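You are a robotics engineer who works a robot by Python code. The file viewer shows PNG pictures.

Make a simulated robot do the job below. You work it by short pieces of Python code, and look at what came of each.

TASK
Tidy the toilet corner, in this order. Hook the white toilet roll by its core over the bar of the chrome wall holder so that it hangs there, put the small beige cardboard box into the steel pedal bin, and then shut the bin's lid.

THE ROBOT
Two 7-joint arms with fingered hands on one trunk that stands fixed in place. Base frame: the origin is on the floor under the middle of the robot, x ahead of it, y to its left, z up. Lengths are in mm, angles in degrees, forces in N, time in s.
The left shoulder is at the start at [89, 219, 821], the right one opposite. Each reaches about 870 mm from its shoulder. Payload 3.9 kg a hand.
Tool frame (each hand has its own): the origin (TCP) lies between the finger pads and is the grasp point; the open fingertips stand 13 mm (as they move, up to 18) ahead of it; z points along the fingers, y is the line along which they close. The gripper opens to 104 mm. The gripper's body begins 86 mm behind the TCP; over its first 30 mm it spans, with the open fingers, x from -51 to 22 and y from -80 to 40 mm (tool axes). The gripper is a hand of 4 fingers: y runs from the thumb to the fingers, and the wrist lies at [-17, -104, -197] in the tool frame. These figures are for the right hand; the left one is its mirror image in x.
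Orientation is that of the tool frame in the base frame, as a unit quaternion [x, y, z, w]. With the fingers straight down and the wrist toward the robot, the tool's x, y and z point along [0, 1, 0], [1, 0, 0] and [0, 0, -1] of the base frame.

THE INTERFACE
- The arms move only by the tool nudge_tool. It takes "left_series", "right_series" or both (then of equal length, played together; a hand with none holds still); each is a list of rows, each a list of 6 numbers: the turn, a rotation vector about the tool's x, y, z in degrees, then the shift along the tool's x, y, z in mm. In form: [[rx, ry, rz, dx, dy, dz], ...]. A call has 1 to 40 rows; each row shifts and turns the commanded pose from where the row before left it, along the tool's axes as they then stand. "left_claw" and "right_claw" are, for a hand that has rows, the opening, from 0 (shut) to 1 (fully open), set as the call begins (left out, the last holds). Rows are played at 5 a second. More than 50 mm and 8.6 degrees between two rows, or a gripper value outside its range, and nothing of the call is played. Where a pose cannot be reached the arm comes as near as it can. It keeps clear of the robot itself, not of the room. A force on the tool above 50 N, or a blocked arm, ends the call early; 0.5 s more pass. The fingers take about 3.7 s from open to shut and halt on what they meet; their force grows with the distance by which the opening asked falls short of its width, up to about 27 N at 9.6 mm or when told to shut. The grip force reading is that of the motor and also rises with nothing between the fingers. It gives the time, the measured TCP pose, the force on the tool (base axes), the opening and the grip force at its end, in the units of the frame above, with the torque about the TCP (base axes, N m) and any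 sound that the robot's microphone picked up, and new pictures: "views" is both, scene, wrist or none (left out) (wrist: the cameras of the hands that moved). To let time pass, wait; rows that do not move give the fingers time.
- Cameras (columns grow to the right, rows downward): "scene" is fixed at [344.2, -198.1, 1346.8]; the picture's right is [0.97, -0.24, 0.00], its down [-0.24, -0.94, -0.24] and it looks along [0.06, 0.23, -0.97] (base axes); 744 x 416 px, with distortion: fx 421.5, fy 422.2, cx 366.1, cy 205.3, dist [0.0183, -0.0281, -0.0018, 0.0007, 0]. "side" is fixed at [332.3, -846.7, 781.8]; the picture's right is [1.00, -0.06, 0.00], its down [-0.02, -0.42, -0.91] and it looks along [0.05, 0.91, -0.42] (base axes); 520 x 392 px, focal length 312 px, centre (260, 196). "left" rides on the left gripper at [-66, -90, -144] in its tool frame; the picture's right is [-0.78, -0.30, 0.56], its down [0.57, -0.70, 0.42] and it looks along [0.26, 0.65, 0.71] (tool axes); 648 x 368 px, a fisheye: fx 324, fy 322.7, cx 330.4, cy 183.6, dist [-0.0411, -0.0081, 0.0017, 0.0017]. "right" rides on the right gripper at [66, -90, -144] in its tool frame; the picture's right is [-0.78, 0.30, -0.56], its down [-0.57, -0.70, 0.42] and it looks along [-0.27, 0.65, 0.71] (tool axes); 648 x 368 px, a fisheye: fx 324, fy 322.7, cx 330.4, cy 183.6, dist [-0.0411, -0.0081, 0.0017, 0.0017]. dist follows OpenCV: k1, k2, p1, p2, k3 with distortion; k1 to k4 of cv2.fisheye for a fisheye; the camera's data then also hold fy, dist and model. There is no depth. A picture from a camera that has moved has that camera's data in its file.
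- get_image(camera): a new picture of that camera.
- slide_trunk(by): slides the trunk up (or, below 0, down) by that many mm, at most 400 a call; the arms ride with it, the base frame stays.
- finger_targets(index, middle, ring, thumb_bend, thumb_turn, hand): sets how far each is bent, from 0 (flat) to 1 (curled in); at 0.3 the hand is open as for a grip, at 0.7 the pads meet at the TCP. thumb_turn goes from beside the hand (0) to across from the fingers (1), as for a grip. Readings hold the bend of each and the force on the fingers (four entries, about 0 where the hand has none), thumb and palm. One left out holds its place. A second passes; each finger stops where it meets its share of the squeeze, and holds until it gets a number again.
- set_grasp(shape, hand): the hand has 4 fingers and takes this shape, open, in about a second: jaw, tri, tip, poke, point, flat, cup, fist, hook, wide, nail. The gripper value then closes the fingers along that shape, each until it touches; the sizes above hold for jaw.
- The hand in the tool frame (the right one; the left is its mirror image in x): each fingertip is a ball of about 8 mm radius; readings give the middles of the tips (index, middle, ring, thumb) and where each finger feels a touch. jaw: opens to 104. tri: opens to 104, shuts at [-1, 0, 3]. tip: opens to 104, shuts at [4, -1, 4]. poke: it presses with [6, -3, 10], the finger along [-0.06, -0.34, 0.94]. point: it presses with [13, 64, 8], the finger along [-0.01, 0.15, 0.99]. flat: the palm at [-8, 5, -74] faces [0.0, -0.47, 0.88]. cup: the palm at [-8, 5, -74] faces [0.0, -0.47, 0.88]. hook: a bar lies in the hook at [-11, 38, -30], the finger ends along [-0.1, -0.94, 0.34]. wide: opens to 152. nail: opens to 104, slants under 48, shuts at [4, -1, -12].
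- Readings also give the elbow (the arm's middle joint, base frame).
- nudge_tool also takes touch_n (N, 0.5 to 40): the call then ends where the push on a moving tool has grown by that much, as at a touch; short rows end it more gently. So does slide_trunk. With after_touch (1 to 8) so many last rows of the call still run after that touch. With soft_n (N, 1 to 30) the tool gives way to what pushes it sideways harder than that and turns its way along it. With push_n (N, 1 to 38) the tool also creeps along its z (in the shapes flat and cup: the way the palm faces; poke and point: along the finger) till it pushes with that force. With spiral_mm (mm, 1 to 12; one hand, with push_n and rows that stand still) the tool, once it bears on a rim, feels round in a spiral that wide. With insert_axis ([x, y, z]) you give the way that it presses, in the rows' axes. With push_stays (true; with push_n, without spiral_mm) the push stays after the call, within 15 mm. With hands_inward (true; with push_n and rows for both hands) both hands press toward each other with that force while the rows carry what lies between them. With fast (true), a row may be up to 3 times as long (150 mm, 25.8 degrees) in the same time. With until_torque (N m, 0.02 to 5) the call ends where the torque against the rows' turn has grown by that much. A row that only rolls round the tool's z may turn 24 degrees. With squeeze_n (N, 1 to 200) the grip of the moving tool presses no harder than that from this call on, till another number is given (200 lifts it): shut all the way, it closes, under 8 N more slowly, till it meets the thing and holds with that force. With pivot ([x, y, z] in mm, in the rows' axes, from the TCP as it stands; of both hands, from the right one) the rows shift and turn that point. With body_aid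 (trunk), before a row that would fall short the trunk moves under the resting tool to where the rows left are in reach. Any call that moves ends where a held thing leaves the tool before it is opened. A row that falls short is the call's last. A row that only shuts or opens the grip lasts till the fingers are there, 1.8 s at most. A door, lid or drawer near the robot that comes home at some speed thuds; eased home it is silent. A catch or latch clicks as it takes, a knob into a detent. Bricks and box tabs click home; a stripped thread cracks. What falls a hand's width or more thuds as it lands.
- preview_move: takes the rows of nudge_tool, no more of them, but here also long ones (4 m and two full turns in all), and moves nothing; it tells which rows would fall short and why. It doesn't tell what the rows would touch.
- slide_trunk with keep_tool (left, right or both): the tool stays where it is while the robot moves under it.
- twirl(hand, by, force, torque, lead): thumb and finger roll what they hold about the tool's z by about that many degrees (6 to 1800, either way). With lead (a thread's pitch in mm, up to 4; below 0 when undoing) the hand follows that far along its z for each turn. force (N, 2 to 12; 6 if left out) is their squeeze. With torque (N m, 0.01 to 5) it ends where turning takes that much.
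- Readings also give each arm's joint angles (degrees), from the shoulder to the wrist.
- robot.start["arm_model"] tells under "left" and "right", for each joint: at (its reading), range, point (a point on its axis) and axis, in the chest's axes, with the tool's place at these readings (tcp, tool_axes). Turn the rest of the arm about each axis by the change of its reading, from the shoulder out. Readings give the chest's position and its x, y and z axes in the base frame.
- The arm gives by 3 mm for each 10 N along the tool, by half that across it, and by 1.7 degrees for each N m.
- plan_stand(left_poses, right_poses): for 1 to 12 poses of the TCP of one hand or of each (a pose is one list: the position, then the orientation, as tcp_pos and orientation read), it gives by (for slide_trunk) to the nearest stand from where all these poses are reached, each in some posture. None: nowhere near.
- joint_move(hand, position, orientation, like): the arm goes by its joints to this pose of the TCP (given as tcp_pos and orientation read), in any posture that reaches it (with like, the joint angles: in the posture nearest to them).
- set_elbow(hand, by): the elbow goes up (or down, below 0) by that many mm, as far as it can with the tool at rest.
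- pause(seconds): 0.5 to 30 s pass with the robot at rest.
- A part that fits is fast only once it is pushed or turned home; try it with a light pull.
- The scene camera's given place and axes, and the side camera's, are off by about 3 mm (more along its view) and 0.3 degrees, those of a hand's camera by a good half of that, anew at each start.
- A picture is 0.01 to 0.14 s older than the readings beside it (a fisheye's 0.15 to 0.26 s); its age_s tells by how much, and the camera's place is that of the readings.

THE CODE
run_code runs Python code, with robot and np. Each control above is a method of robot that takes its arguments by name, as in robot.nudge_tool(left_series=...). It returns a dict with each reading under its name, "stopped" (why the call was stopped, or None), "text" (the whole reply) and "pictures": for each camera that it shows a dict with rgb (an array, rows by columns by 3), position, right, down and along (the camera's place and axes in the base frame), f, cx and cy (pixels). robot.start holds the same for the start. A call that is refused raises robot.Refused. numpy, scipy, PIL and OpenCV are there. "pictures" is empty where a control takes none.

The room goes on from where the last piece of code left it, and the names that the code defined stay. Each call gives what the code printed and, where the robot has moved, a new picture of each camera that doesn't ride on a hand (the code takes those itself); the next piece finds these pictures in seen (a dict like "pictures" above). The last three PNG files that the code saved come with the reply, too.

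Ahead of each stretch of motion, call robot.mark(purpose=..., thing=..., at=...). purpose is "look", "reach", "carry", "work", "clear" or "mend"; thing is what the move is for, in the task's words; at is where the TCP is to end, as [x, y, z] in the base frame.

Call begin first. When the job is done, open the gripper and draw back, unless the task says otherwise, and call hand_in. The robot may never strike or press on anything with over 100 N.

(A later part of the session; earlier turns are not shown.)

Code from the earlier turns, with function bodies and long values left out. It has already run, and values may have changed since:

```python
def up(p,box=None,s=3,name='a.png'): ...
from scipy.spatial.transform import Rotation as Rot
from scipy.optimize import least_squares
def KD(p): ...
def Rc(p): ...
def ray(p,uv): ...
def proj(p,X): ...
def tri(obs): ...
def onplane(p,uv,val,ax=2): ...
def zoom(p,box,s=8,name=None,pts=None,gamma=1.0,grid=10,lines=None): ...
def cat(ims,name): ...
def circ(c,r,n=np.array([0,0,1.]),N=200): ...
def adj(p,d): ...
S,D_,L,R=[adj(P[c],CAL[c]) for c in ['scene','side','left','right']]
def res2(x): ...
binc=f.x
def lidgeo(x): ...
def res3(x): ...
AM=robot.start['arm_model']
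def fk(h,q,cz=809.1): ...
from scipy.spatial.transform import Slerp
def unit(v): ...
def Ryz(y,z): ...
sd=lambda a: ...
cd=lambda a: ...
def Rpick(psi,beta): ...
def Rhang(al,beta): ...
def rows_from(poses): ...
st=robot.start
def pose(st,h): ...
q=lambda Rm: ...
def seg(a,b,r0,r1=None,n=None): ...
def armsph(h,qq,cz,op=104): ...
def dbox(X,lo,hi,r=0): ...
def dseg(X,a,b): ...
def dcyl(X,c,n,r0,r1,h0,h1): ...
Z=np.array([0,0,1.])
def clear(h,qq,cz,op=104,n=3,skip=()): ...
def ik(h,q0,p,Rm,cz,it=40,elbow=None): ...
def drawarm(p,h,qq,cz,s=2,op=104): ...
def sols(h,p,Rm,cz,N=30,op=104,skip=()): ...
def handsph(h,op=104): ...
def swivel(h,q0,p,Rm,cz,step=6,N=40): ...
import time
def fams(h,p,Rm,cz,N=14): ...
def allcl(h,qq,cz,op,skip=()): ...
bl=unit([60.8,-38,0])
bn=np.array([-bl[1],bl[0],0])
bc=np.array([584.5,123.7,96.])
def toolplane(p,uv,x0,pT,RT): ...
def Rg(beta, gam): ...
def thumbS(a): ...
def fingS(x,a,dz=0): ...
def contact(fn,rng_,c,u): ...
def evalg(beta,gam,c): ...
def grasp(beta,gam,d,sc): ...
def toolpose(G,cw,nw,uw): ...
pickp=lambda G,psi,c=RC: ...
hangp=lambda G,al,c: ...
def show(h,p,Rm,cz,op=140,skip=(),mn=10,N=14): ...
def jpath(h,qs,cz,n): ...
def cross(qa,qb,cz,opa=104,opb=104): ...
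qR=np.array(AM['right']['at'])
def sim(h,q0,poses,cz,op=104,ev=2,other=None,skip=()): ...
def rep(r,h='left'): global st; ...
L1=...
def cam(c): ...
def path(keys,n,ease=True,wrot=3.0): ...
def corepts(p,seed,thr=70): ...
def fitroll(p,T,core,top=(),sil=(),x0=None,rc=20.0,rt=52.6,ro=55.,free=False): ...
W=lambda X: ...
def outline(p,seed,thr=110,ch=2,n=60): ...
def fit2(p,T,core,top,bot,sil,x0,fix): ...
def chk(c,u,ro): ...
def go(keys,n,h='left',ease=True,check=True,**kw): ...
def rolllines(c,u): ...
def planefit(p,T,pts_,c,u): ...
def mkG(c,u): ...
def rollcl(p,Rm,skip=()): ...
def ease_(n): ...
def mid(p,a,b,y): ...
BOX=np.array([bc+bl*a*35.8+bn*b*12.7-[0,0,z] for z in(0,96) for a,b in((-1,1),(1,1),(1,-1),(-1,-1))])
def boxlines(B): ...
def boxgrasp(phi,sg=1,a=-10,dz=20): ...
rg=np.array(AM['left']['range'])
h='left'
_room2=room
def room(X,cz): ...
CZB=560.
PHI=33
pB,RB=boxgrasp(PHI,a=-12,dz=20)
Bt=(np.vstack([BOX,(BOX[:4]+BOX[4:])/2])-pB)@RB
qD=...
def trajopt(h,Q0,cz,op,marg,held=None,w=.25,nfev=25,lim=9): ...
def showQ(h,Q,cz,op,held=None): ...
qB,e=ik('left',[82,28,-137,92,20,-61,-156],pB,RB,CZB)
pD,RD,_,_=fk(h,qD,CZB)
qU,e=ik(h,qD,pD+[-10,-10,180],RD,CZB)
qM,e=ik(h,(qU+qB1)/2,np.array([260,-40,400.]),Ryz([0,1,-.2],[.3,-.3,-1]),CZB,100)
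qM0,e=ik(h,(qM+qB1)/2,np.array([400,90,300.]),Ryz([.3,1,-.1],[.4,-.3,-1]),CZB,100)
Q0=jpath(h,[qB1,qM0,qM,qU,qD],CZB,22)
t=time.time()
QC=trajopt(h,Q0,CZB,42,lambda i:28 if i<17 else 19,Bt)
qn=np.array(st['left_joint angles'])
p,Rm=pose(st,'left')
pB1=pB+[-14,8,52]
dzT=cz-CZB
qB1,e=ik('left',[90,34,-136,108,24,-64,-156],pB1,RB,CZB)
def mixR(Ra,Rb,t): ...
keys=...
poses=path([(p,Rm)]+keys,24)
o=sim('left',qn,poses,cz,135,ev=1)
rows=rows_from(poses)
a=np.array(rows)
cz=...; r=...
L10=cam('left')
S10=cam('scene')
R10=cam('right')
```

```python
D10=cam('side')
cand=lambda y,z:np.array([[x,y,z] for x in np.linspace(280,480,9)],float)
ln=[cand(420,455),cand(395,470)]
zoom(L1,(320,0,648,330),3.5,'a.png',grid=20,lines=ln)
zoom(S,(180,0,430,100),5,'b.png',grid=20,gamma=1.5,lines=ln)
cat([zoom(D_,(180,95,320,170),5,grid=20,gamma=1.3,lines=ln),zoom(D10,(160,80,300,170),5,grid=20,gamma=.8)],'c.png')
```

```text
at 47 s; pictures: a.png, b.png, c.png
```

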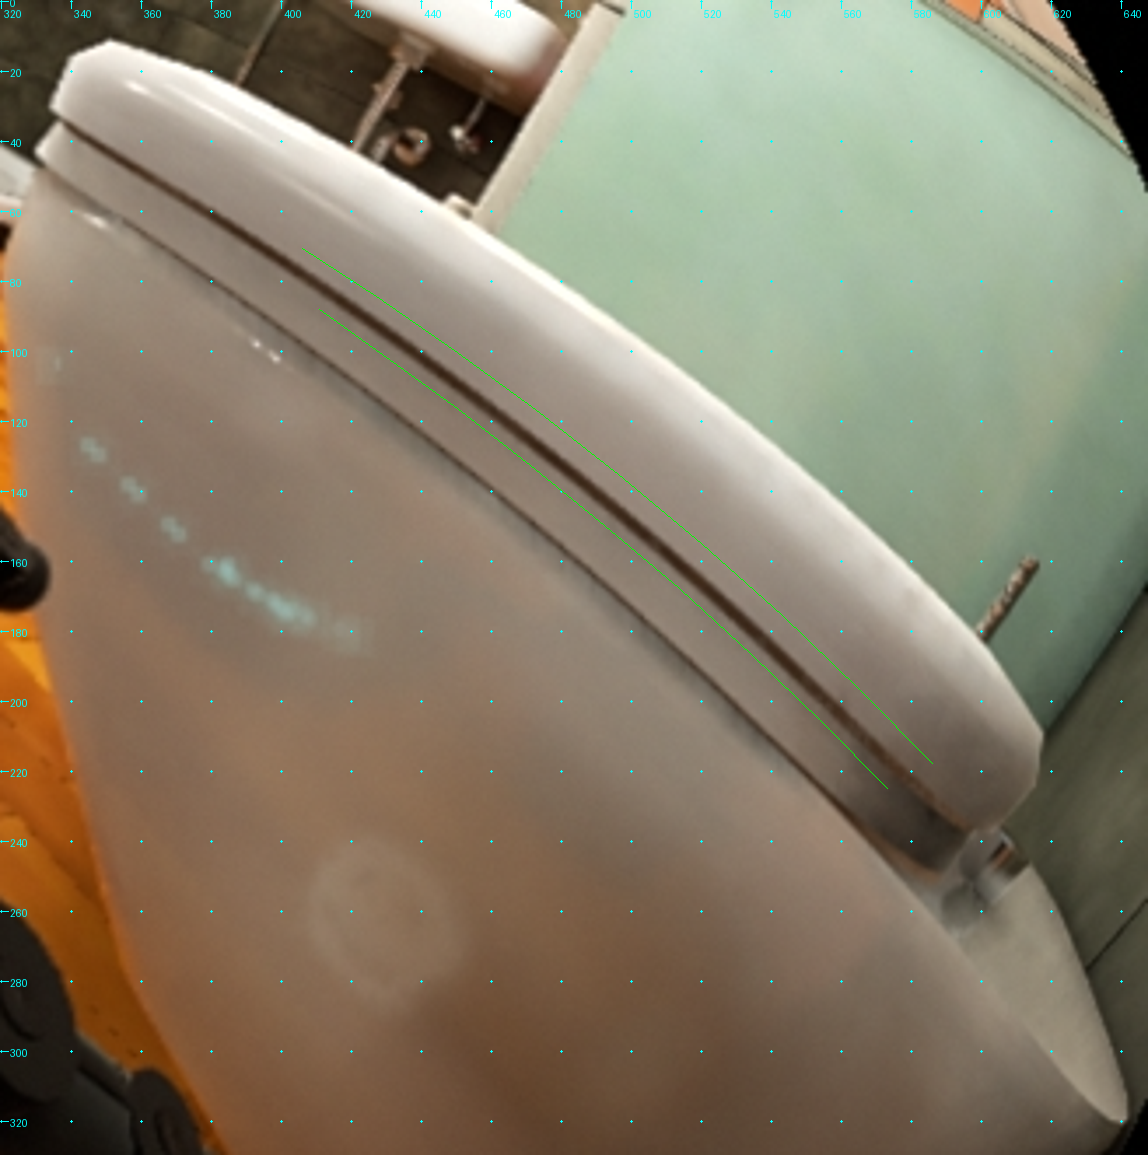

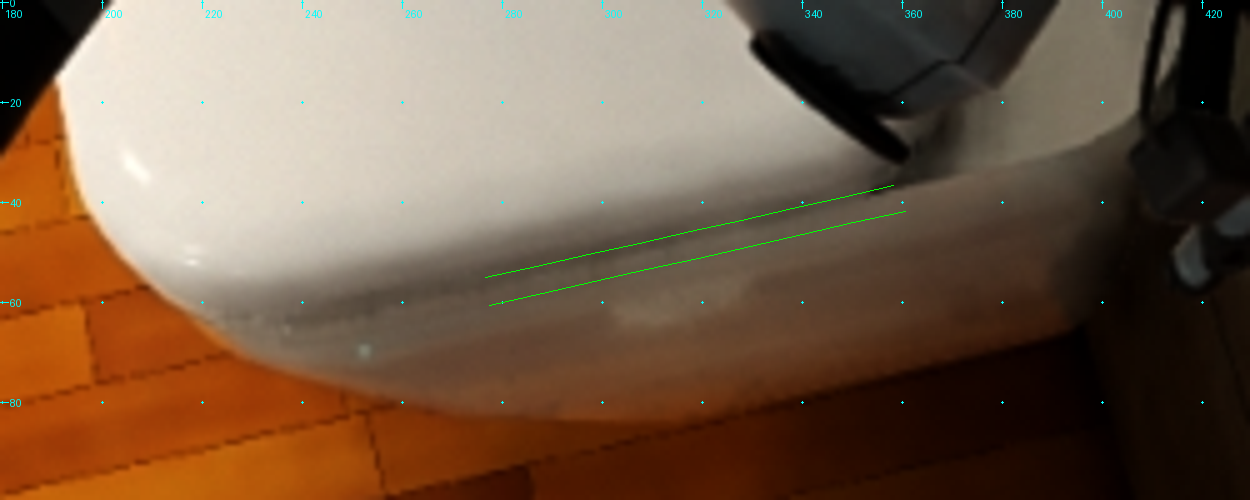

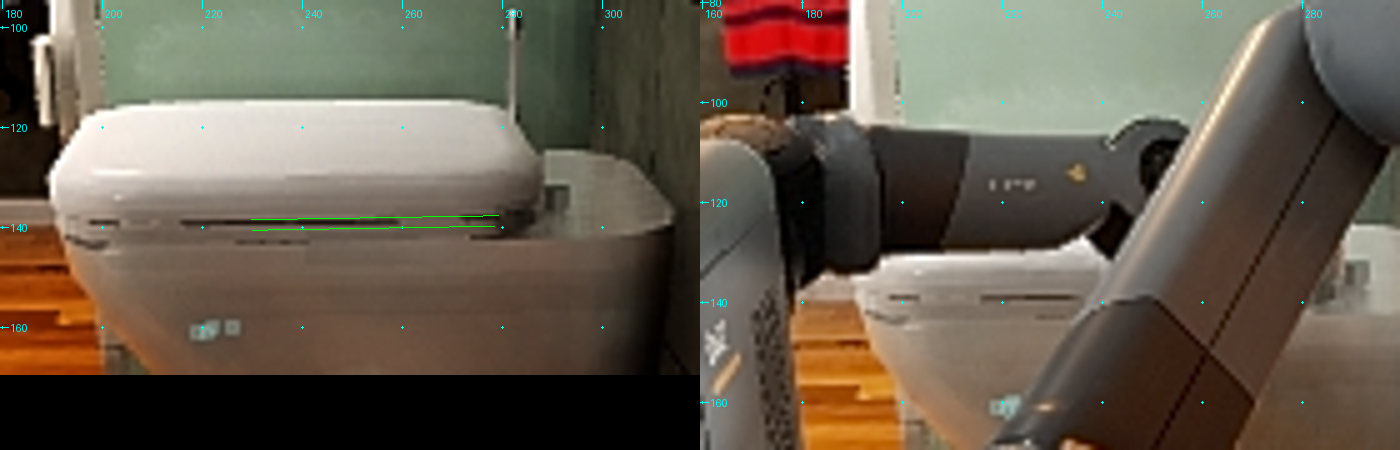

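```python
_room3=room
def room(X,cz):
    o=_room3(X,cz);o['toilet']=dbox(X,[90,410,100],[700,800,497],35);return o
for uv,z in(((414.5,240),96),((429,268),96),((404.5,317),0),((333,340.5),0)):
    X=onplane(L10,uv,z);print(X,(X-bc)@bl,(X-bc)@bn)
pB2=pB-bn*3.0
cz=st['chest position'][2]
poses=path([pose(st,'left'),(pB2-bl*7+[0,0,24],RB),(pB2,RB)],7)
o=sim('left',st['left_joint angles'],poses,cz,64)
if clear('left',o[-1],cz,64,1)[0][0]>15:
    r=go([(pB2-bl*7+[0,0,24],RB),(pB2,RB)],7,touch_n=4)
    print(clear('left',st['left_joint angles'],st['chest position'][2],64))
    L11=cam('left');zoom(L11,(180,100,560,368),3.5,'a.png',gamma=.6,grid=20,lines=boxlines(BOX-bn*3))
```

```text
[621.1 112.2  96. ] 37.13172573662281 9.64598070805789
[608.1  91.8  96. ] 36.91972616062154 -14.543170913687252
[604.2  91.2   0. ] 33.930532139003624 -17.11896576210269
[546.1 128.5   0. ] -35.10712978581063 -16.28156743689768
0 [  84.   42. -133.  108.   18.  -68. -164.] 0 [566. 139. 134.] [357. 331. 558.] [(29, 'elbow', 'toilet'), (48, 'fingers', 'wall')] 
2 [  82.   40. -132.  105.   19.  -68. -164.] 0 [567. 134. 121.] [360. 324. 548.] [(28, 'elbow', 'toilet'), (47, 'fingers', 'wall')] 
4 [  80.   38. -132.  102.   19.  -67. -163.] 0 [570. 129. 105.] [361. 315. 534.] [(28, 'elbow', 'toilet'), (43, 'fingers', 'wall')] 
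6 [  78.   35. -132.   98.   19.  -66. -163.] 0 [574. 126.  88.] [361. 308. 520.] [(29, 'elbow', 'toilet'), (39, 'fingers', 'wall')] 
7 [  77.   35. -132.   96.   19.  -65. -163.] 0 [576. 126.  83.] [361. 306. 516.] [(29, 'elbow', 'toilet'), (38, 'fingers', 'wall')] 
stopped: None t 49.7 chest [0.2, -0.3, 558.3]
   left_tcp_pos [575.8, 125.2, 83.1]
   left_orientation [0.265, 0.923, -0.078, 0.269]
   left_contact_force [0.2, 0.5, -1.0]
   left_moment [-0.02, -0.03, 0.01]
   left_opening 64.6
   left_gripper_force 0.1
   left_shape wide
   left_bend [0.46, 0.46, 0.45, 0.44, 0.99]
   left_finger forces [0.0, 0.0, 0.0, 0.0, 0.0, 0.0]
   left_fingertips [[-10.1, 39.0, 3.8], [10.8, 39.5, 4.4], [32.6, 39.8, -0.1], [-0.5, -41.0, 3.5]]
   left_joint angles [77.6, 34.7, -132.1, 96.3, 19.0, -65.1, -163.3]
   left_elbow [363.7, 304.7, 517.3]
   left joints allow a turn about the tool's z of [50.0, -340.0]
   trunk travel left (down, up) [-12.0, 928.0]
[(30, 'elbow', 'toilet'), (38, 'fingers', 'wall'), (53, 'fingers', 'floor')]
at 50 s; pictures: scene, side, a.png
```

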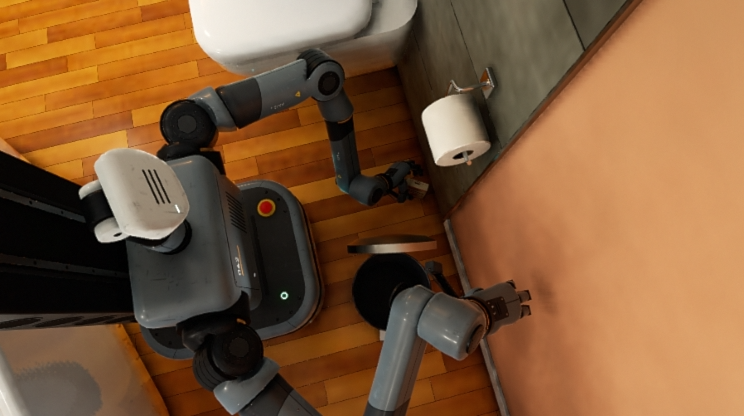

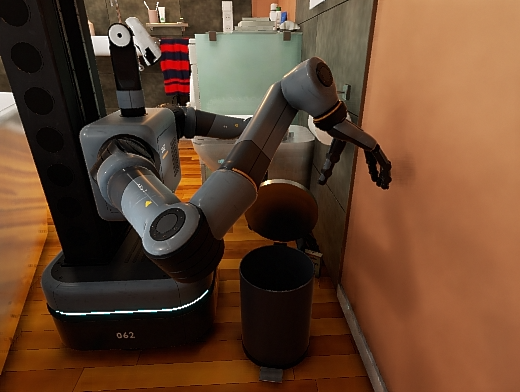

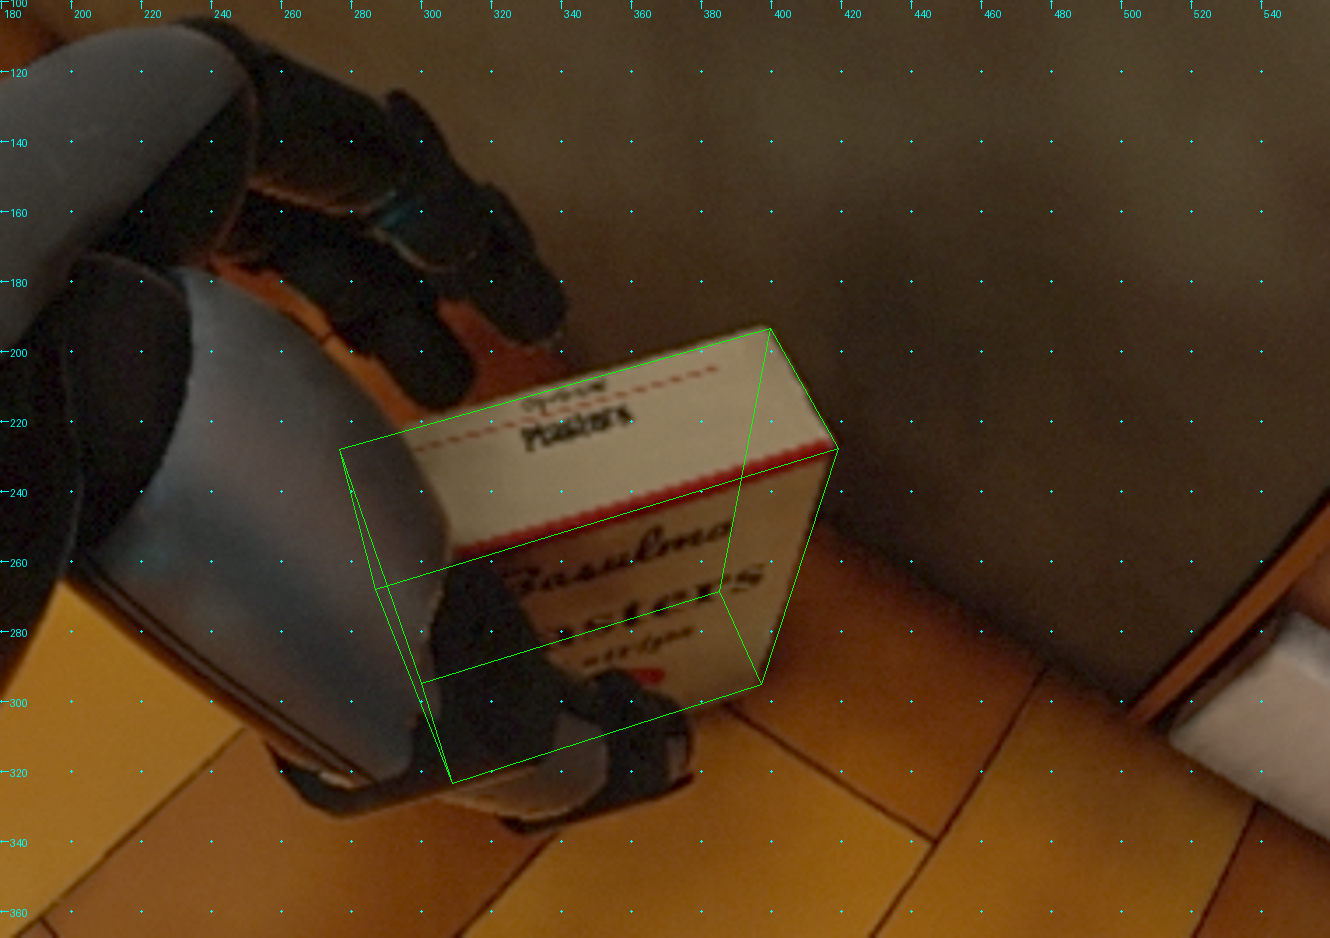

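```python
r=robot.nudge_tool(left_series=[[0]*6]*3,left_claw=0.0,squeeze_n=8);rep(r)
pT,RT=T=pose(st,'left');BT=(BOX-bn*2.5-pT)@RT;print(BT)
L12=cam('left');zoom(L12,(180,100,560,368),3.5,'a.png',gamma=.6,grid=20,lines=boxlines(W(BT)))
```

```text
stopped: None t 52.5 chest [0.2, -0.3, 558.3]
   left_tcp_pos [575.7, 125.0, 82.8]
   left_orientation [0.265, 0.923, -0.078, 0.269]
   left_contact_force [-0.4, 0.9, -0.1]
   left_mean force [0.12, 0.17, 0.02]
   left_moment [0.02, -0.03, 0.01]
   left_opening 16.3
   left_gripper_force 7.7
   left_shape wide
   left_bend [0.66, 0.66, 0.66, 0.6, 1.0]
   left_finger forces [6.0, 2.0, 1.2, 0.0, 9.1, 0.0]
   left_fingertips [[-8.2, 12.2, 3.9], [11.0, 12.2, 4.5], [31.2, 13.3, 0.2], [0.4, -23.9, 3.1]]
   left_touch [[-8.1, 6.6, 4.4], [11.0, 6.9, 3.7], [30.4, 6.9, -0.1], [0.4, -18.4, 2.6]]
   left_joint angles [77.6, 34.7, -132.1, 96.3, 19.1, -65.1, -163.3]
   left_elbow [363.7, 304.7, 517.3]
   left joints allow a turn about the tool's z of [50.0, -340.0]
   trunk travel left (down, up) [-12.0, 928.0]
[[ 16.22  13.72 -26.02]
 [-44.16  13.79  12.47]
 [-44.16 -11.61  12.52]
 [ 16.22 -11.68 -25.97]
 [ 67.83  13.85  54.93]
 [  7.45  13.92  93.42]
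 [  7.45 -11.48  93.47]
 [ 67.83 -11.55  54.97]]
at 53 s; pictures: scene, side, a.png
```

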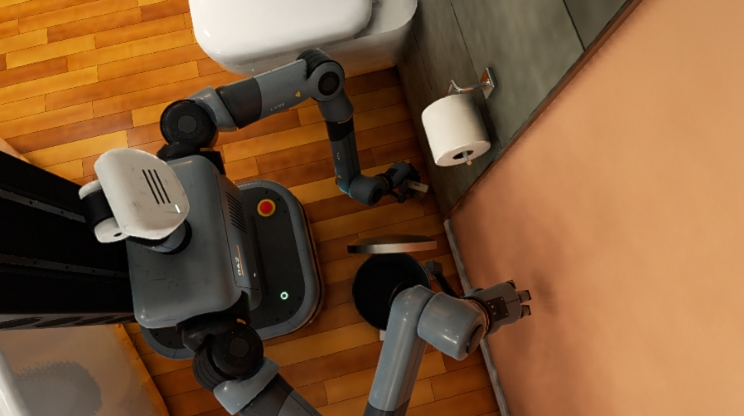

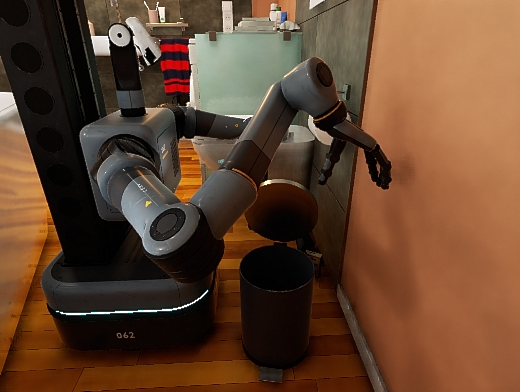

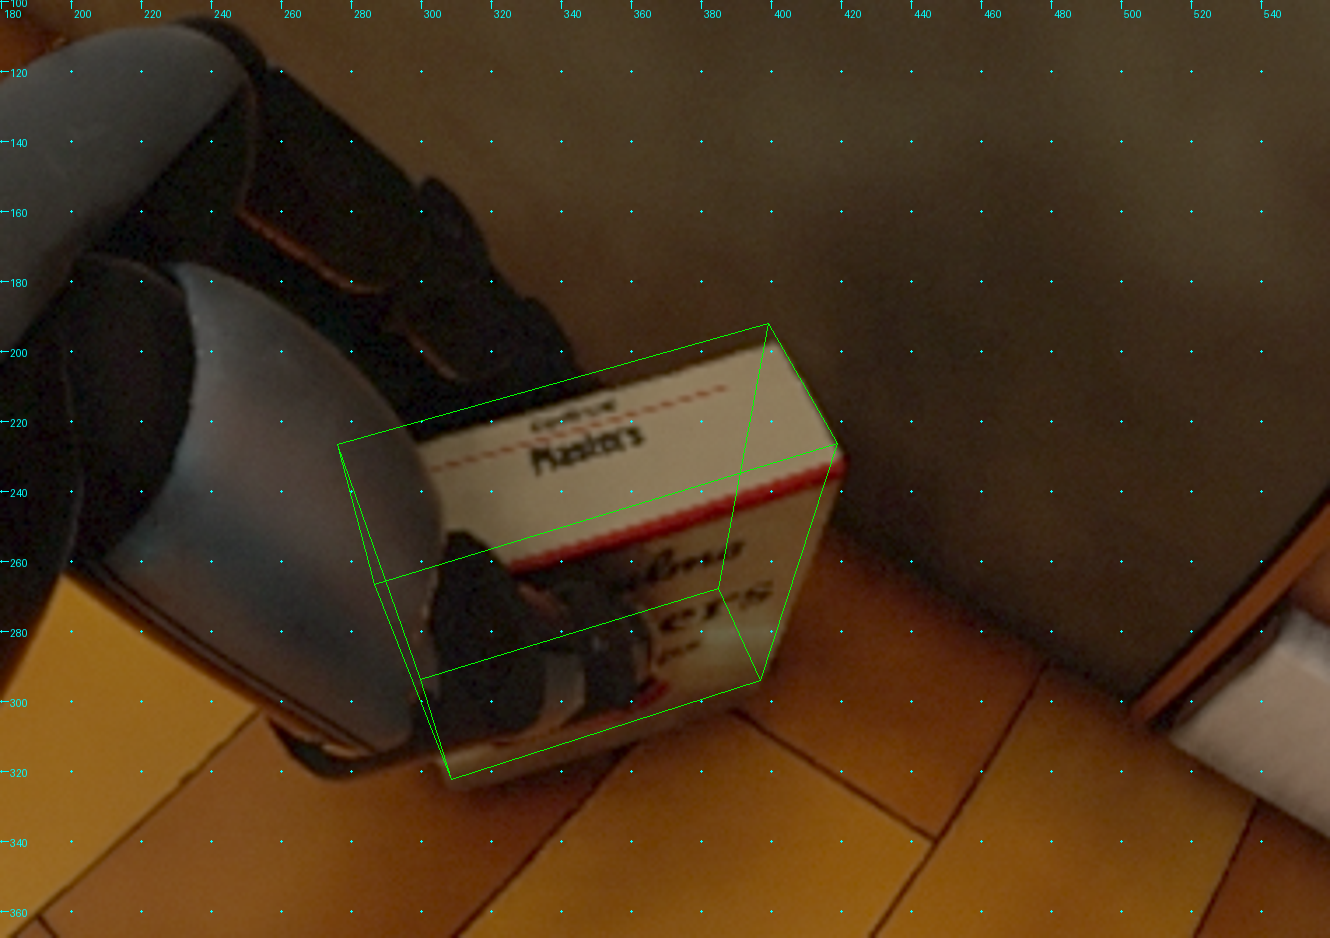

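```python
BT=BT-[0,5.5,0]
Bt=np.vstack([BT,(BT[:4]+BT[4:])/2,(BT[[0,3,4,7]]+BT[[1,2,5,6]])/2])
cz=st['chest position'][2];qn=np.array(st['left_joint angles']);h='left'
print('head front',tri([(S10,(188,200)),(D10,(152,49))]))
qa,e=ik(h,qn,np.array([490,95,300.]),Ryz([.5,.85,-.1],[.5,-.35,-.8]),cz,100);print(qa,e)
qb,e=ik(h,[130,40,-110,125,80,-60,-150],np.array([420,10,520.]),Ryz([.3,.85,-.4],[.5,-.45,-.7]),cz,100);print(qb,e)
qc,e=ik(h,[135,20,-100,110,105,-60,-155],np.array([380,-160,570.]),Ryz([.2,.85,-.4],[.35,-.5,-.75]),cz,100);print(qc,e)
qd,e=ik(h,[133,5,-105,95,115,-60,-158],np.array([400,-205,390.]),RD,cz,100);print(qd,e)
Q0=jpath(h,[qn,qa,qb,qc,qd,qD],cz,36)
t=time.time();QC=trajopt(h,Q0,cz,30,lambda i:min(35,8+12*i) if i<27 else 20,Bt,w=.4,nfev=30,lim=12);print(time.time()-t)
showQ(h,QC,cz,30,Bt)
```

```text
head front (array([130.4,  -1.2, 788.9]), [array([-8.2,  3.2]), array([4.9, 1.3])])
[  99.88   56.68 -124.34  140.78   30.26  -83.22 -164.08] 0.0006071173938538935
[ 169.     49.87 -121.05  143.    111.3   -56.19 -166.34] 9.884030454580785
[ 146.86   34.13  -86.92  113.74  120.93  -79.3  -165.79] 0.010640987474147963
[ 136.05    9.37  -97.91   97.55  121.42  -71.64 -169.22] 0.06254429500194653
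cost 13816 0
1.3389825820922852
[  78.   35. -132.   96.   19.  -65. -163.] [576. 125.  83.] [419. 101. 239.] [(30, 'elbow', 'toilet'), (47, 'fingers', 'wall')] (0, 'floor')
[  80.   39. -130.  104.   20.  -69. -163.] [565. 124. 112.] [407.  98. 268.] [(26, 'elbow', 'toilet'), (59, 'fingers', 'wall')] (28, 'floor')
[  82.   42. -129.  111.   20.  -73. -163.] [553. 120. 144.] [394.  94. 299.] [(25, 'elbow', 'toilet'), (71, 'fingers', 'wall')] (56, 'wall')
[  85.   46. -127.  118.   21.  -76. -163.] [541. 116. 178.] [381.  90. 331.] [(29, 'elbow', 'toilet'), (71, 'wrist', 'lid')] (67, 'wall')
[  88.   49. -126.  124.   22.  -79. -164.] [529. 110. 211.] [368.  86. 364.] [(38, 'elbow', 'toilet'), (69, 'wrist', 'lid')] (78, 'wall')
[  91.   52. -125.  130.   24.  -81. -164.] [516. 105. 244.] [354.  83. 396.] [(51, 'elbow', 'toilet'), (70, 'wrist', 'lid')] (90, 'wall')
[  95.   55. -124.  136.   27.  -83. -164.] [503. 100. 274.] [341.  81. 427.] [(68, 'elbow', 'toilet'), (75, 'wrist', 'lid')] (103, 'wall')
[ 100.   57. -124.  141.   30.  -83. -164.] [490.  95. 301.] [329.  78. 455.] [(83, 'wrist', 'lid'), (85, 'cam', 'lid')] (118, 'wall')
[ 106.   58. -125.  145.   35.  -82. -164.] [476.  91. 323.] [318.  76. 480.] [(88, 'cam', 'lid'), (91, 'wrist', 'lid')] (111, 'lid')
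[ 112.   59. -126.  148.   40.  -81. -165.] [463.  88. 341.] [309.  75. 502.] [(87, 'wrist', 'trunk'), (91, 'fore', 'trunk')] (101, 'lid')
[ 119.   60. -127.  151.   47.  -78. -165.] [450.  87. 355.] [302.  73. 521.] [(79, 'wrist', 'trunk'), (83, 'fore', 'trunk')] (96, 'lid')
[ 126.   60. -128.  153.   53.  -75. -165.] [440.  87. 368.] [297.  72. 539.] [(72, 'wrist', 'trunk'), (76, 'fore', 'trunk')] (92, 'lid')
[ 133.   59. -129.  154.   60.  -72. -166.] [432.  88. 380.] [294.  70. 555.] [(68, 'wrist', 'trunk'), (72, 'fore', 'trunk')] (89, 'lid')
[ 140.   59. -130.  155.   68.  -68. -166.] [426.  88. 393.] [293.  68. 571.] [(65, 'wrist', 'trunk'), (69, 'fore', 'trunk')] (88, 'lid')
[ 147.   58. -131.  155.   75.  -64. -166.] [423.  88. 407.] [293.  65. 587.] [(63, 'wrist', 'trunk'), (66, 'fore', 'trunk')] (87, 'lid')
[ 153.   56. -131.  154.   82.  -61. -166.] [422.  84. 423.] [293.  61. 604.] [(61, 'fore', 'trunk'), (63, 'wrist', 'trunk')] (85, 'lid')
[ 158.   55. -131.  153.   89.  -58. -167.] [424.  77. 441.] [294.  55. 622.] [(59, 'fore', 'head'), (59, 'fore', 'trunk')] (81, 'lid')
[ 163.   54. -130.  151.   96.  -56. -167.] [426.  65. 461.] [294.  47. 640.] [(44, 'fore', 'head'), (59, 'fore', 'trunk')] (72, 'lid')
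[ 166.   52. -128.  149.  102.  -55. -167.] [427.  49. 482.] [292.  35. 659.] [(30, 'fore', 'head'), (60, 'fore', 'trunk')] (60, 'lid')
[ 168.   51. -125.  146.  107.  -55. -167.] [428.  29. 503.] [289.  19. 678.] [(18, 'fore', 'head'), (59, 'wrist', 'trunk')] (43, 'lid')
[ 169.   50. -121.  143.  111.  -56. -166.] [425.   4. 523.] [283.   0. 696.] [(8, 'fore', 'head'), (53, 'wrist', 'head')] (21, 'lid')
[ 168.   49. -116.  139.  115.  -59. -166.] [419. -23. 541.] [276. -22. 713.] [(-2, 'fore', 'head'), (39, 'wrist', 'head')] (8, 'lid')
[ 166.   47. -109.  135.  117.  -63. -166.] [410. -51. 558.] [266. -46. 729.] [(-7, 'fore', 'head'), (25, 'wrist', 'head')] (3, 'lid')
[ 162.   46. -103.  131.  119.  -67. -165.] [400. -78. 573.] [258. -69. 745.] [(-8, 'fore', 'head'), (13, 'wrist', 'head')] (17, 'lid')
[ 159.   44.  -97.  127.  120.  -71. -165.] [ 390. -103.  583.] [252. -90. 759.] [(-3, 'fore', 'head'), (6, 'wrist', 'head')] (43, 'lid')
[ 154.   41.  -92.  122.  120.  -75. -165.] [ 383. -125.  588.] [ 252. -110.  769.] [(5, 'fore', 'head'), (6, 'wrist', 'head')] (66, 'lid')
[ 150.   38.  -88.  118.  121.  -78. -165.] [ 380. -144.  584.] [ 259. -130.  771.] [(15, 'fore', 'head'), (16, 'wrist', 'head')] (83, 'lid')
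[ 146.   33.  -87.  113.  121.  -79. -166.] [ 380. -162.  567.] [ 272. -151.  761.] [(29, 'fore', 'head'), (34, 'wrist', 'head')] (90, 'lid')
[ 143.   28.  -88.  109.  121.  -79. -167.] [ 384. -179.  534.] [ 289. -173.  736.] [(42, 'upper', 'head'), (46, 'fore', 'head')] (90, 'lid')
[ 141.   22.  -90.  104.  122.  -78. -168.] [ 389. -193.  490.] [ 307. -194.  697.] [(36, 'upper', 'head'), (41, 'fingers', 'lid')] (80, 'lid')
[ 138.   15.  -94.  101.  122.  -75. -169.] [ 395. -201.  438.] [ 322. -211.  649.] [(30, 'upper', 'head'), (34, 'fingers', 'lid')] (87, 'bin')
[ 136.    9.  -98.   97.  121.  -71. -169.] [ 400. -205.  386.] [ 334. -222.  599.] [(25, 'upper', 'head'), (39, 'hand', 'lid')] (38, 'bin')
[ 134.    4. -103.   95.  120.  -67. -169.] [ 406. -205.  338.] [ 343. -226.  551.] [(24, 'upper', 'head'), (48, 'hand', 'lid')] (9, 'bin')
[ 131.   -1. -107.   93.  119.  -63. -168.] [ 411. -203.  292.] [ 348. -225.  505.] [(25, 'upper', 'head'), (42, 'thumb', 'bin')] (4, 'bin')
[ 129.   -5. -111.   91.  117.  -58. -166.] [ 414. -198.  250.] [ 350. -220.  463.] [(29, 'upper', 'head'), (34, 'fingers', 'bin')] (10, 'bin')
[ 126.   -9. -116.   90.  115.  -54. -164.] [ 415. -193.  211.] [ 350. -213.  423.] [(23, 'hand', 'bin'), (24, 'fingers', 'bin')] (14, 'bin')
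[ 124.  -13. -120.   89.  113.  -49. -162.] [ 414. -188.  174.] [ 348. -204.  387.] [(18, 'hand', 'bin'), (19, 'fingers', 'bin')] (17, 'bin')
at 53 s; pictures: none, as the robot has not moved
```

```python
def trajopt(h,Q0,cz,op,marg,held=None,w=.25,nfev=25,lo=None,hi=None,extra=8):
    rg=np.array(AM[h]['range']);n=len(Q0);wj=np.array([1.5,1.5,1.2,1.2,.9,.9,.7])
    lo=rg[:,0]+10 if lo is None else lo;hi=rg[:,1]-10 if hi is None else hi
    def col(qq,i):
        c=allcl(h,qq,cz,op(i) if callable(op) else op);m=marg(i)
        r=[np.minimum(c[k]-(m+extra if k in('upper','elbow','fore','wrist') else m),0) for k in c]
        if held is not None:
            p,Rm,_,_=fk(h,qq,cz);d=np.min([v for k,v in room(held@Rm.T+p,cz).items()],0);r.append(np.minimum(d-m,0)*1.5)
        r.append(12*(np.maximum(0,qq-hi)+np.maximum(0,lo-qq)))
        return np.concatenate(r)*w
    Q=np.array(Q0,float)
    D1=np.diff(np.eye(n),axis=0)*.35;D2=np.diff(np.eye(n),2,axis=0)*1.2;Dm=np.kron(np.r_[D1,D2],np.diag(wj))
    cost=lambda Q:np.sum((Dm@Q.ravel())**2)+sum(np.sum(col(Q[i],i)**2) for i in range(1,n-1))
    lam=.5;c0=cost(Q)
    for it in range(nfev):
        H=Dm.T@Dm;g=H@Q.ravel()
        for i in range(1,n-1):
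            r0=col(Q[i],i)
            if r0.any():
                J=np.array([(col(Q[i]+e*.05,i)-r0)/.05 for e in np.eye(7)]).T
                H[7*i:7*i+7,7*i:7*i+7]+=J.T@J;g[7*i:7*i+7]+=J.T@r0
        for k in range(8):
            d=np.linalg.solve(H[7:-7,7:-7]+lam*np.eye(7*n-14),-g[7:-7]);Qn=Q.copy();Qn[1:-1]=Q[1:-1]+d.reshape(-1,7)
            c1=cost(Qn)
            if c1<c0:Q,c0=Qn,c1;lam/=3;break
            lam*=4
        else:break
    print('cost',round(c0),it);return Q
qa,e=ik(h,qn,np.array([530,20,300.]),Ryz([.4,.85,-.3],[.4,-.45,-.8]),cz,100);print(qa,e)
qb,e=ik(h,[130,40,-110,125,80,-60,-150],np.array([480,-40,560.]),Ryz([.3,.7,-.6],[.4,-.65,-.6]),cz,100);print(qb,e)
qc,e=ik(h,[135,20,-100,110,105,-60,-155],np.array([410,-190,560.]),Ryz([.2,.85,-.4],[.25,-.5,-.8]),cz,100);print(qc,e)
Q0=jpath(h,[qn,qa,qb,qc,qd,qD],cz,36)
hi=rg[:,1]-10;hi[3]=131;lo=rg[:,0]+9;lo[2]=-133
t=time.time();QC=trajopt(h,Q0,cz,30,lambda i:min(32,8+8*i) if i<27 else 19,Bt,w=.4,nfev=50,hi=hi,lo=lo);print(time.time()-t)
showQ(h,QC,cz,30,Bt)
```

```text
[  99.55   47.96 -111.53  127.61   50.38  -73.69 -166.78] 0.06885116541165497
[ 133.76   62.76  -95.81  132.58   98.43  -66.61 -171.  ] 0.07631017845128572
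[ 130.67   26.65  -77.46  101.95  112.3   -90.51 -171.  ] 0.011185690141628572
cost 349 6
6.2086262702941895
[  78.   35. -132.   96.   19.  -65. -163.] [576. 125.  83.] [419. 101. 239.] [(30, 'elbow', 'toilet'), (47, 'fingers', 'wall')] (0, 'floor')
[  80.   36. -129.  101.   23.  -67. -163.] [579. 110. 112.] [423.  86. 270.] [(35, 'elbow', 'toilet'), (45, 'fingers', 'wall')] (27, 'floor')
[  83.   38. -127.  105.   26.  -68. -163.] [579.  94. 141.] [425.  72. 302.] [(42, 'elbow', 'toilet'), (45, 'fingers', 'wall')] (31, 'wall')
[  86.   40. -124.  109.   30.  -69. -163.] [578.  80. 172.] [426.  60. 334.] [(47, 'fingers', 'wall'), (47, 'wrist', 'lid')] (31, 'wall')
[  89.   42. -121.  113.   34.  -70. -163.] [576.  67. 202.] [425.  50. 367.] [(43, 'wrist', 'lid'), (49, 'fingers', 'wall')] (33, 'wall')
[  93.   43. -119.  117.   38.  -71. -163.] [572.  55. 233.] [424.  41. 399.] [(41, 'wrist', 'lid'), (53, 'fingers', 'wall')] (36, 'wall')
[  96.   45. -117.  120.   43.  -72. -163.] [567.  46. 263.] [421.  34. 431.] [(40, 'wrist', 'lid'), (52, 'hand', 'lid')] (41, 'wall')
[  99.   47. -115.  123.   47.  -72. -163.] [561.  37. 291.] [417.  28. 461.] [(39, 'wrist', 'lid'), (51, 'hand', 'lid')] (47, 'wall')
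[ 103.   48. -113.  126.   52.  -73. -163.] [553.  28. 318.] [412.  23. 491.] [(42, 'wrist', 'lid'), (51, 'cam', 'roll')] (55, 'wall')
[ 107.   50. -111.  128.   58.  -73. -163.] [545.  20. 345.] [406.  17. 519.] [(40, 'cam', 'roll'), (52, 'wrist', 'lid')] (59, 'lid')
[ 111.   51. -109.  130.   63.  -73. -163.] [538.  15. 371.] [401.  13. 547.] [(34, 'cam', 'roll'), (57, 'hand', 'lid')] (44, 'lid')
[ 114.   52. -107.  131.   69.  -73. -163.] [532.  12. 396.] [397.  10. 574.] [(31, 'cam', 'roll'), (58, 'thumb', 'lid')] (31, 'lid')
[ 118.   54. -106.  131.   75.  -74. -163.] [529.  13. 422.] [396.   9. 601.] [(31, 'cam', 'roll'), (64, 'hand', 'roll')] (31, 'lid')
[ 121.   55. -104.  131.   81.  -75. -163.] [526.  15. 447.] [395.  10. 628.] [(36, 'cam', 'roll'), (54, 'hand', 'roll')] (34, 'lid')
[ 124.   57. -102.  131.   86.  -76. -163.] [520.  14. 473.] [390.   9. 655.] [(47, 'fingers', 'roll'), (49, 'hand', 'roll')] (35, 'lid')
[ 127.   58.  -99.  131.   91.  -77. -163.] [511.   7. 503.] [380.   5. 684.] [(41, 'fingers', 'roll'), (47, 'hand', 'roll')] (30, 'lid')
[ 130.   58.  -95.  130.   95.  -77. -163.] [501. -13. 542.] [366.  -4. 719.] [(29, 'fingers', 'roll'), (53, 'hand', 'roll')] (26, 'lid')
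[ 132.   58.  -92.  128.   98.  -78. -163.] [493. -31. 573.] [354. -14. 747.] [(31, 'fingers', 'roll'), (65, 'hand', 'roll')] (31, 'lid')
[ 134.   56.  -90.  126.  101.  -79. -163.] [485. -48. 593.] [346. -26. 766.] [(46, 'fingers', 'roll'), (78, 'hand', 'roll')] (36, 'lid')
[ 134.   54.  -87.  123.  103.  -80. -163.] [477. -66. 604.] [340. -40. 779.] [(62, 'fingers', 'roll'), (86, 'fingers', 'lid')] (48, 'lid')
[ 135.   51.  -86.  120.  105.  -81. -163.] [469. -84. 609.] [336. -57. 786.] [(78, 'fingers', 'roll'), (86, 'fingers', 'lid')] (56, 'lid')
[ 135.   47.  -84.  117.  107.  -82. -163.] [ 462. -101.  608.] [333. -76. 789.] [(82, 'upper', 'head'), (84, 'fingers', 'lid')] (61, 'lid')
[ 135.   43.  -83.  114.  109.  -83. -163.] [ 454. -119.  601.] [331. -97. 786.] [(77, 'upper', 'head'), (80, 'fingers', 'lid')] (65, 'lid')
[ 135.   39.  -83.  111.  111.  -84. -163.] [ 446. -135.  588.] [ 331. -118.  778.] [(72, 'fingers', 'lid'), (72, 'upper', 'head')] (71, 'lid')
[ 134.   35.  -84.  109.  112.  -85. -163.] [ 438. -151.  570.] [ 331. -139.  765.] [(62, 'fingers', 'lid'), (67, 'upper', 'head')] (77, 'lid')
[ 134.   30.  -85.  106.  114.  -84. -163.] [ 431. -165.  546.] [ 331. -159.  746.] [(53, 'fingers', 'lid'), (60, 'upper', 'head')] (75, 'lid')
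[ 134.   26.  -86.  104.  115.  -83. -163.] [ 425. -177.  518.] [ 333. -177.  721.] [(42, 'fingers', 'lid'), (54, 'upper', 'head')] (71, 'lid')
[ 134.   22.  -89.  102.  116.  -82. -163.] [ 419. -186.  486.] [ 335. -193.  693.] [(28, 'fingers', 'lid'), (47, 'upper', 'head')] (67, 'lid')
[ 134.   17.  -92.  100.  117.  -79. -163.] [ 416. -192.  452.] [ 338. -205.  661.] [(23, 'fingers', 'lid'), (37, 'hand', 'lid')] (75, 'lid')
[ 133.   13.  -95.   98.  118.  -76. -163.] [ 415. -196.  416.] [ 341. -213.  626.] [(25, 'fingers', 'lid'), (26, 'hand', 'lid')] (69, 'bin')
[ 133.    9.  -98.   97.  118.  -73. -163.] [ 415. -196.  379.] [ 345. -218.  590.] [(32, 'hand', 'lid'), (33, 'fingers', 'lid')] (35, 'bin')
[ 132.    5. -102.   95.  118.  -69. -163.] [ 418. -195.  343.] [ 349. -220.  554.] [(30, 'upper', 'head'), (37, 'hand', 'lid')] (18, 'bin')
[ 131.    2. -106.   94.  118.  -65. -163.] [ 421. -192.  308.] [ 353. -219.  519.] [(29, 'upper', 'head'), (41, 'hand', 'lid')] (18, 'bin')
[ 130.   -2. -110.   93.  117.  -61. -163.] [ 422. -191.  273.] [ 355. -217.  484.] [(29, 'upper', 'head'), (40, 'fingers', 'bin')] (21, 'bin')
[ 128.   -6. -113.   91.  116.  -57. -163.] [ 422. -189.  239.] [ 354. -213.  450.] [(30, 'fingers', 'bin'), (31, 'upper', 'head')] (22, 'bin')
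[ 126.   -9. -116.   90.  115.  -53. -162.] [ 419. -188.  206.] [ 352. -209.  418.] [(22, 'hand', 'bin'), (23, 'fingers', 'bin')] (21, 'bin')
[ 124.  -13. -120.   89.  113.  -49. -162.] [ 414. -188.  174.] [ 348. -204.  387.] [(18, 'hand', 'bin'), (19, 'fingers', 'bin')] (17, 'bin')
at 53 s; pictures: none, as the robot has not moved
```

```python
from scipy.interpolate import CubicSpline
from scipy.ndimage import gaussian_filter1d
def resample(h,Q,cz,n,cur=None,wrot=3.):
    s=np.linspace(0,len(Q)-1,300);Qf=CubicSpline(np.arange(len(Q)),Q)(s)
    F=[fk(h,q_,cz) for q_ in Qf];Pp=np.array([f[0] for f in F]);Rs=Rot.from_matrix([f[1] for f in F])
    d=np.r_[0,np.cumsum(np.hypot(np.linalg.norm(np.diff(Pp,axis=0),axis=1),wrot*np.degrees((Rs[:-1].inv()*Rs[1:]).magnitude())))];d/=d[-1]
    tt=ease_(n);Qs=CubicSpline(np.arange(len(Q)),Q)(np.interp(tt,d,s))
    ps=[(fk(h,q_,cz)[0],Rot.from_matrix(fk(h,q_,cz)[1]).as_matrix()) for q_ in Qs]
    if cur is not None:
        d0=cur[0]-ps[0][0];ps=[(p+d0*(1-t),Rm) for (p,Rm),t in zip(ps,tt)];ps[0]=cur
    return ps
PA=resample('left',QC[:26],cz,32,pose(st,'left'))
oL=sim('left',qn,PA,cz,30,ev=2)
fv=unit([-0.194,-0.981,0]);av=np.array([0.981,-0.194,0]);HG=np.r_[binc[:2],273]-fv*109.6
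def lidpose(th,de,rad=196,hh=8):
    r=fv*cd(th)+Z*sd(th);n=-fv*sd(th)+Z*cd(th)
    Rm=Ryz(n*cd(de)-r*sd(de),-r*cd(de)-n*sd(de));return HG+r*rad+n*hh-Rm@[-4,0,3.5],Rm
qR=np.array(st['right_joint angles']);pr,Rr=pose(st,'right')
Rpark=mixR(Rr,lidpose(79.5,-8)[1],.75)
PR=path([(pr,Rr),(np.array([505,-420,525.]),Rpark)],16);PR=PR+[PR[-1]]*16
oR=sim('right',qR,PR,cz,104,ev=4)
print([cross(a,b,cz,30,104) for a,b in zip(oL,oR)])
print([min(int(v.min()) for k,v in room(Bt@Rm.T+p,cz).items()) for p,Rm in PA])
PB=resample('left',QC[25:],cz,20)
oL2=sim('left',oL[-1],PB,cz,30,ev=2,other=oR[-1])
rl=rows_from(PA);rr=rows_from(PR)
for a in(np.array(rl),np.array(rr)):print(np.linalg.norm(a[:,:3],axis=1).max(),np.linalg.norm(a[:,3:],axis=1).max())
print(robot.preview_move(left_series=rl,right_series=rr)['text'])
allp=PA[::2]+PB[2::2];allr=PR[::2]+[PR[-1]]*10
print(robot.preview_move(left_series=rows_from(allp),right_series=rows_from(allr))['text'])
arc=[lidpose(th,de) for th,de in zip(np.linspace(79.5,7,10),np.linspace(-8,18,10))]
_=sim('right',oR[-1],path([PR[-1],lidpose(79.5,-8,240)],6)+arc,cz,30,skip=('lid',))
```

```text
0 [  78.   35. -132.   96.   19.  -65. -163.] 0 [576. 125.  83.] [362. 305. 517.] [(31, 'elbow', 'toilet'), (47, 'fingers', 'wall')] 
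2 [  79.   36. -131.   99.   21.  -66. -163.] 0 [577. 117.  98.] [363. 306. 526.] [(33, 'elbow', 'toilet'), (46, 'fingers', 'wall')] 
4 [  82.   37. -128.  103.   25.  -68. -163.] 0 [579. 101. 128.] [364. 309. 543.] [(38, 'elbow', 'toilet'), (45, 'fingers', 'wall')] 
6 [  86.   40. -123.  109.   30.  -70. -163.] 0 [577.  79. 172.] [365. 313. 568.] [(47, 'fingers', 'wall'), (47, 'wrist', 'lid')] 
8 [  90.   43. -119.  115.   36.  -72. -164.] 0 [574.  60. 220.] [362. 318. 595.] [(42, 'wrist', 'lid'), (51, 'fingers', 'wall')] 
10 [  95.   46. -114.  121.   43.  -73. -164.] 0 [566.  43. 269.] [357. 325. 622.] [(40, 'wrist', 'lid'), (52, 'hand', 'lid')] 
12 [  99.   49. -109.  126.   51.  -75. -165.] 0 [553.  28. 317.] [349. 330. 648.] [(41, 'wrist', 'lid'), (52, 'cam', 'roll')] 
14 [ 103.   52. -103.  129.   60.  -78. -165.] 0 [539.  16. 365.] [340. 334. 672.] [(35, 'cam', 'roll'), (57, 'hand', 'lid')] 
16 [ 107.   55.  -97.  131.   70.  -81. -165.] 0 [530.  12. 416.] [327. 340. 695.] [(31, 'cam', 'roll'), (62, 'thumb', 'lid')] 
18 [ 111.   57.  -91.  131.   80.  -84. -164.] 0 [522.  14. 465.] [313. 346. 715.] [(45, 'cam', 'roll'), (49, 'fingers', 'roll')] 
20 [ 115.   59.  -86.  131.   87.  -86. -163.] 0 [508.   2. 513.] [302. 345. 734.] [(39, 'fingers', 'roll'), (48, 'hand', 'roll')] 
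22 [ 118.   58.  -81.  129.   91.  -87. -162.] 0 [497. -22. 558.] [296. 338. 748.] [(28, 'fingers', 'roll'), (58, 'hand', 'roll')] 
24 [ 122.   55.  -77.  125.   96.  -88. -161.] 0 [483. -53. 597.] [294. 320. 763.] [(50, 'fingers', 'roll'), (82, 'hand', 'roll')] 
26 [ 125.   46.  -75.  118.  101.  -90. -161.] 0 [463. -99. 609.] [301. 278. 774.] [(84, 'fingers', 'lid'), (84, 'wrist', 'head')] 
28 [ 126.   37.  -75.  111.  105.  -92. -161.] 0 [ 445. -137.  587.] [310. 233. 774.] [(71, 'fingers', 'lid'), (81, 'upper', 'head')] 
30 [ 126.   32.  -76.  108.  106.  -92. -160.] 0 [ 436. -157.  561.] [316. 206. 768.] [(58, 'fingers', 'lid'), (75, 'upper', 'head')] 
32 [ 125.   29.  -77.  107.  107.  -92. -160.] 0 [ 431. -165.  546.] [319. 193. 763.] [(53, 'fingers', 'lid'), (73, 'upper', 'head')] 
0 [ 50.  69. -19. 123.  67. -97.  51.] 0 [ 557. -236.  536.] [ 246. -462.  539.] [(22, 'fingers', 'wall'), (59, 'hand', 'wall')] 
4 [ 35.  74.  -4. 123.  76. -87.  33.] 0 [ 545. -276.  534.] [ 198. -486.  526.] [(29, 'fingers', 'wall'), (68, 'hand', 'wall')] 
8 [ 22.  71.  14. 117.  89. -85.   7.] 0 [ 531. -328.  531.] [ 166. -492.  497.] [(43, 'fingers', 'wall'), (80, 'hand', 'wall')] 
12 [ 20.  68.  23. 106. 101. -92. -18.] 0 [ 516. -380.  527.] [ 163. -489.  480.] [(61, 'fingers', 'wall'), (92, 'hand', 'wall')] 
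16 [  23.   67.   25.   93.  109. -102.  -35.] 0 [ 505. -420.  525.] [ 174. -486.  482.] [(79, 'fingers', 'wall'), (102, 'hand', 'wall')] 
20 [  23.   67.   25.   93.  109. -102.  -35.] 0 [ 505. -420.  525.] [ 174. -486.  482.] [(79, 'fingers', 'wall'), (102, 'hand', 'wall')] 
24 [  23.   67.   25.   93.  109. -102.  -35.] 0 [ 505. -420.  525.] [ 174. -486.  482.] [(79, 'fingers', 'wall'), (102, 'hand', 'wall')] 
28 [  23.   67.   25.   93.  109. -102.  -35.] 0 [ 505. -420.  525.] [ 174. -486.  482.] [(79, 'fingers', 'wall'), (102, 'hand', 'wall')] 
32 [  23.   67.   25.   93.  109. -102.  -35.] 0 [ 505. -420.  525.] [ 174. -486.  482.] [(79, 'fingers', 'wall'), (102, 'hand', 'wall')] 
[382, 380, 377, 369, 358, 345, 331, 320, 312, 306, 303, 304, 306, 311, 318, 310, 307, 307, 308, 307, 305, 303, 302, 298, 283, 265, 244, 225, 210, 200, 193, 189, 186]
[0, 5, 15, 27, 31, 31, 32, 33, 35, 38, 42, 48, 55, 62, 45, 33, 30, 33, 35, 33, 25, 23, 22, 31, 39, 53, 60, 66, 72, 77, 76, 75, 75]
0 [ 125.   29.  -77.  107.  107.  -92. -160.] 0 [ 431. -165.  546.] [319. 193. 763.] [(53, 'fingers', 'lid'), (73, 'upper', 'head')] 162
2 [ 125.   27.  -77.  105.  107.  -92. -160.] 0 [ 427. -173.  529.] [322. 181. 757.] [(47, 'fingers', 'lid'), (71, 'upper', 'head')] 156
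4 [ 123.   22.  -79.  103.  107.  -91. -159.] 0 [ 420. -185.  493.] [327. 160. 743.] [(31, 'fingers', 'lid'), (63, 'hand', 'lid')] 150
6 [ 121.   17.  -82.  101.  106.  -90. -159.] 0 [ 416. -193.  451.] [333. 141. 726.] [(23, 'fingers', 'lid'), (36, 'hand', 'lid')] 142
8 [ 119.   13.  -85.   99.  105.  -88. -158.] 0 [ 415. -196.  407.] [338. 126. 706.] [(27, 'fingers', 'lid'), (27, 'hand', 'lid')] 124
10 [ 116.   10.  -89.   98.  102.  -85. -158.] 0 [ 416. -196.  364.] [343. 115. 686.] [(35, 'fingers', 'lid'), (35, 'hand', 'lid')] 116
12 [ 113.    7.  -93.   96.   99.  -83. -157.] 0 [ 420. -193.  320.] [347. 107. 665.] [(40, 'fingers', 'lid'), (40, 'hand', 'lid')] 117
14 [ 110.    4.  -98.   95.   96.  -79. -157.] 0 [ 422. -191.  276.] [350.  99. 643.] [(39, 'fore', 'lid'), (42, 'fingers', 'bin')] 127
16 [ 106.    2. -102.   93.   93.  -75. -157.] 0 [ 422. -189.  233.] [351.  93. 620.] [(12, 'fore', 'lid'), (28, 'fingers', 'bin')] 143
18 [ 103.   -1. -106.   91.   89.  -71. -157.] 0 [ 417. -188.  193.] [351.  88. 598.] [(-9, 'fore', 'lid'), (21, 'hand', 'bin')] 162
20 [ 102.   -2. -108.   90.   87.  -69. -158.] 0 [ 414. -188.  174.] [350.  86. 588.] [(-18, 'fore', 'lid'), (18, 'hand', 'bin')] 171
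3.097541376465301 26.223455330579622
4.24428936616247 13.430057293410158
every row is in reach
left fingertips at the last pose, as now bent (base frame): [[440.0, -155.0, 540.0], [423.0, -157.0, 532.0], [403.0, -157.0, 528.0], [429.0, -187.0, 555.0]]
right fingertips at the last pose, as now bent (base frame): [[526.0, -364.0, 537.0], [546.0, -375.0, 535.0], [567.0, -388.0, 538.0], [476.0, -470.0, 509.0]]
every row is in reach
left fingertips at the last pose, as now bent (base frame): [[425.0, -179.0, 167.0], [406.0, -178.0, 163.0], [386.0, -175.0, 162.0], [413.0, -211.0, 180.0]]
right fingertips at the last pose, as now bent (base frame): [[526.0, -365.0, 537.0], [546.0, -375.0, 535.0], [567.0, -388.0, 538.0], [476.0, -470.0, 509.0]]
0 [  23.   67.   25.   93.  109. -102.  -35.] 0 [ 505. -420.  525.] [ 174. -486.  482.] [(92, 'fingers', 'wall'), (102, 'hand', 'wall')] 
2 [ 19.  62.  25. 111. 112. -96. -27.] 0 [ 480. -320.  521.] [ 167. -478.  454.] [(118, 'fingers', 'wall'), (127, 'hand', 'wall')] 
4 [ 21.  58.  17. 127. 111. -88. -19.] 0 [ 450. -201.  517.] [ 181. -466.  440.] [(151, 'fingers', 'wall'), (157, 'hand', 'wall')] 
6 [ 29.  56.   4. 136. 106. -79. -11.] 0 [ 424. -101.  514.] [ 214. -451.  441.] [(122, 'fingers', 'roll'), (145, 'hand', 'roll')] 
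8 [ 14.  53.   8. 138. 106. -75. -22.] 0 [ 421. -120.  465.] [ 160. -452.  402.] [(153, 'fingers', 'roll'), (173, 'hand', 'roll')] 
10 [ -0.  45.  20. 135. 114. -78. -37.] 0 [ 411. -170.  442.] [  97. -436.  363.] [(167, 'thumb', 'bin'), (182, 'fingers', 'bin')] 
12 [ -8.  37.  26. 128. 122. -83. -51.] 0 [ 403. -211.  406.] [  55. -408.  335.] [(116, 'thumb', 'bin'), (151, 'elbow', 'base')] 
14 [-12.  30.  27. 117. 128. -89. -64.] 0 [ 397. -241.  359.] [  36. -380.  316.] [(62, 'thumb', 'bin'), (103, 'fingers', 'bin')] 
16 [-11.  25.  26. 103. 132. -96. -75.] 0 [ 393. -258.  306.] [  38. -355.  301.] [(6, 'thumb', 'bin'), (49, 'fingers', 'bin')]
at 53 s; pictures: scene, side
```

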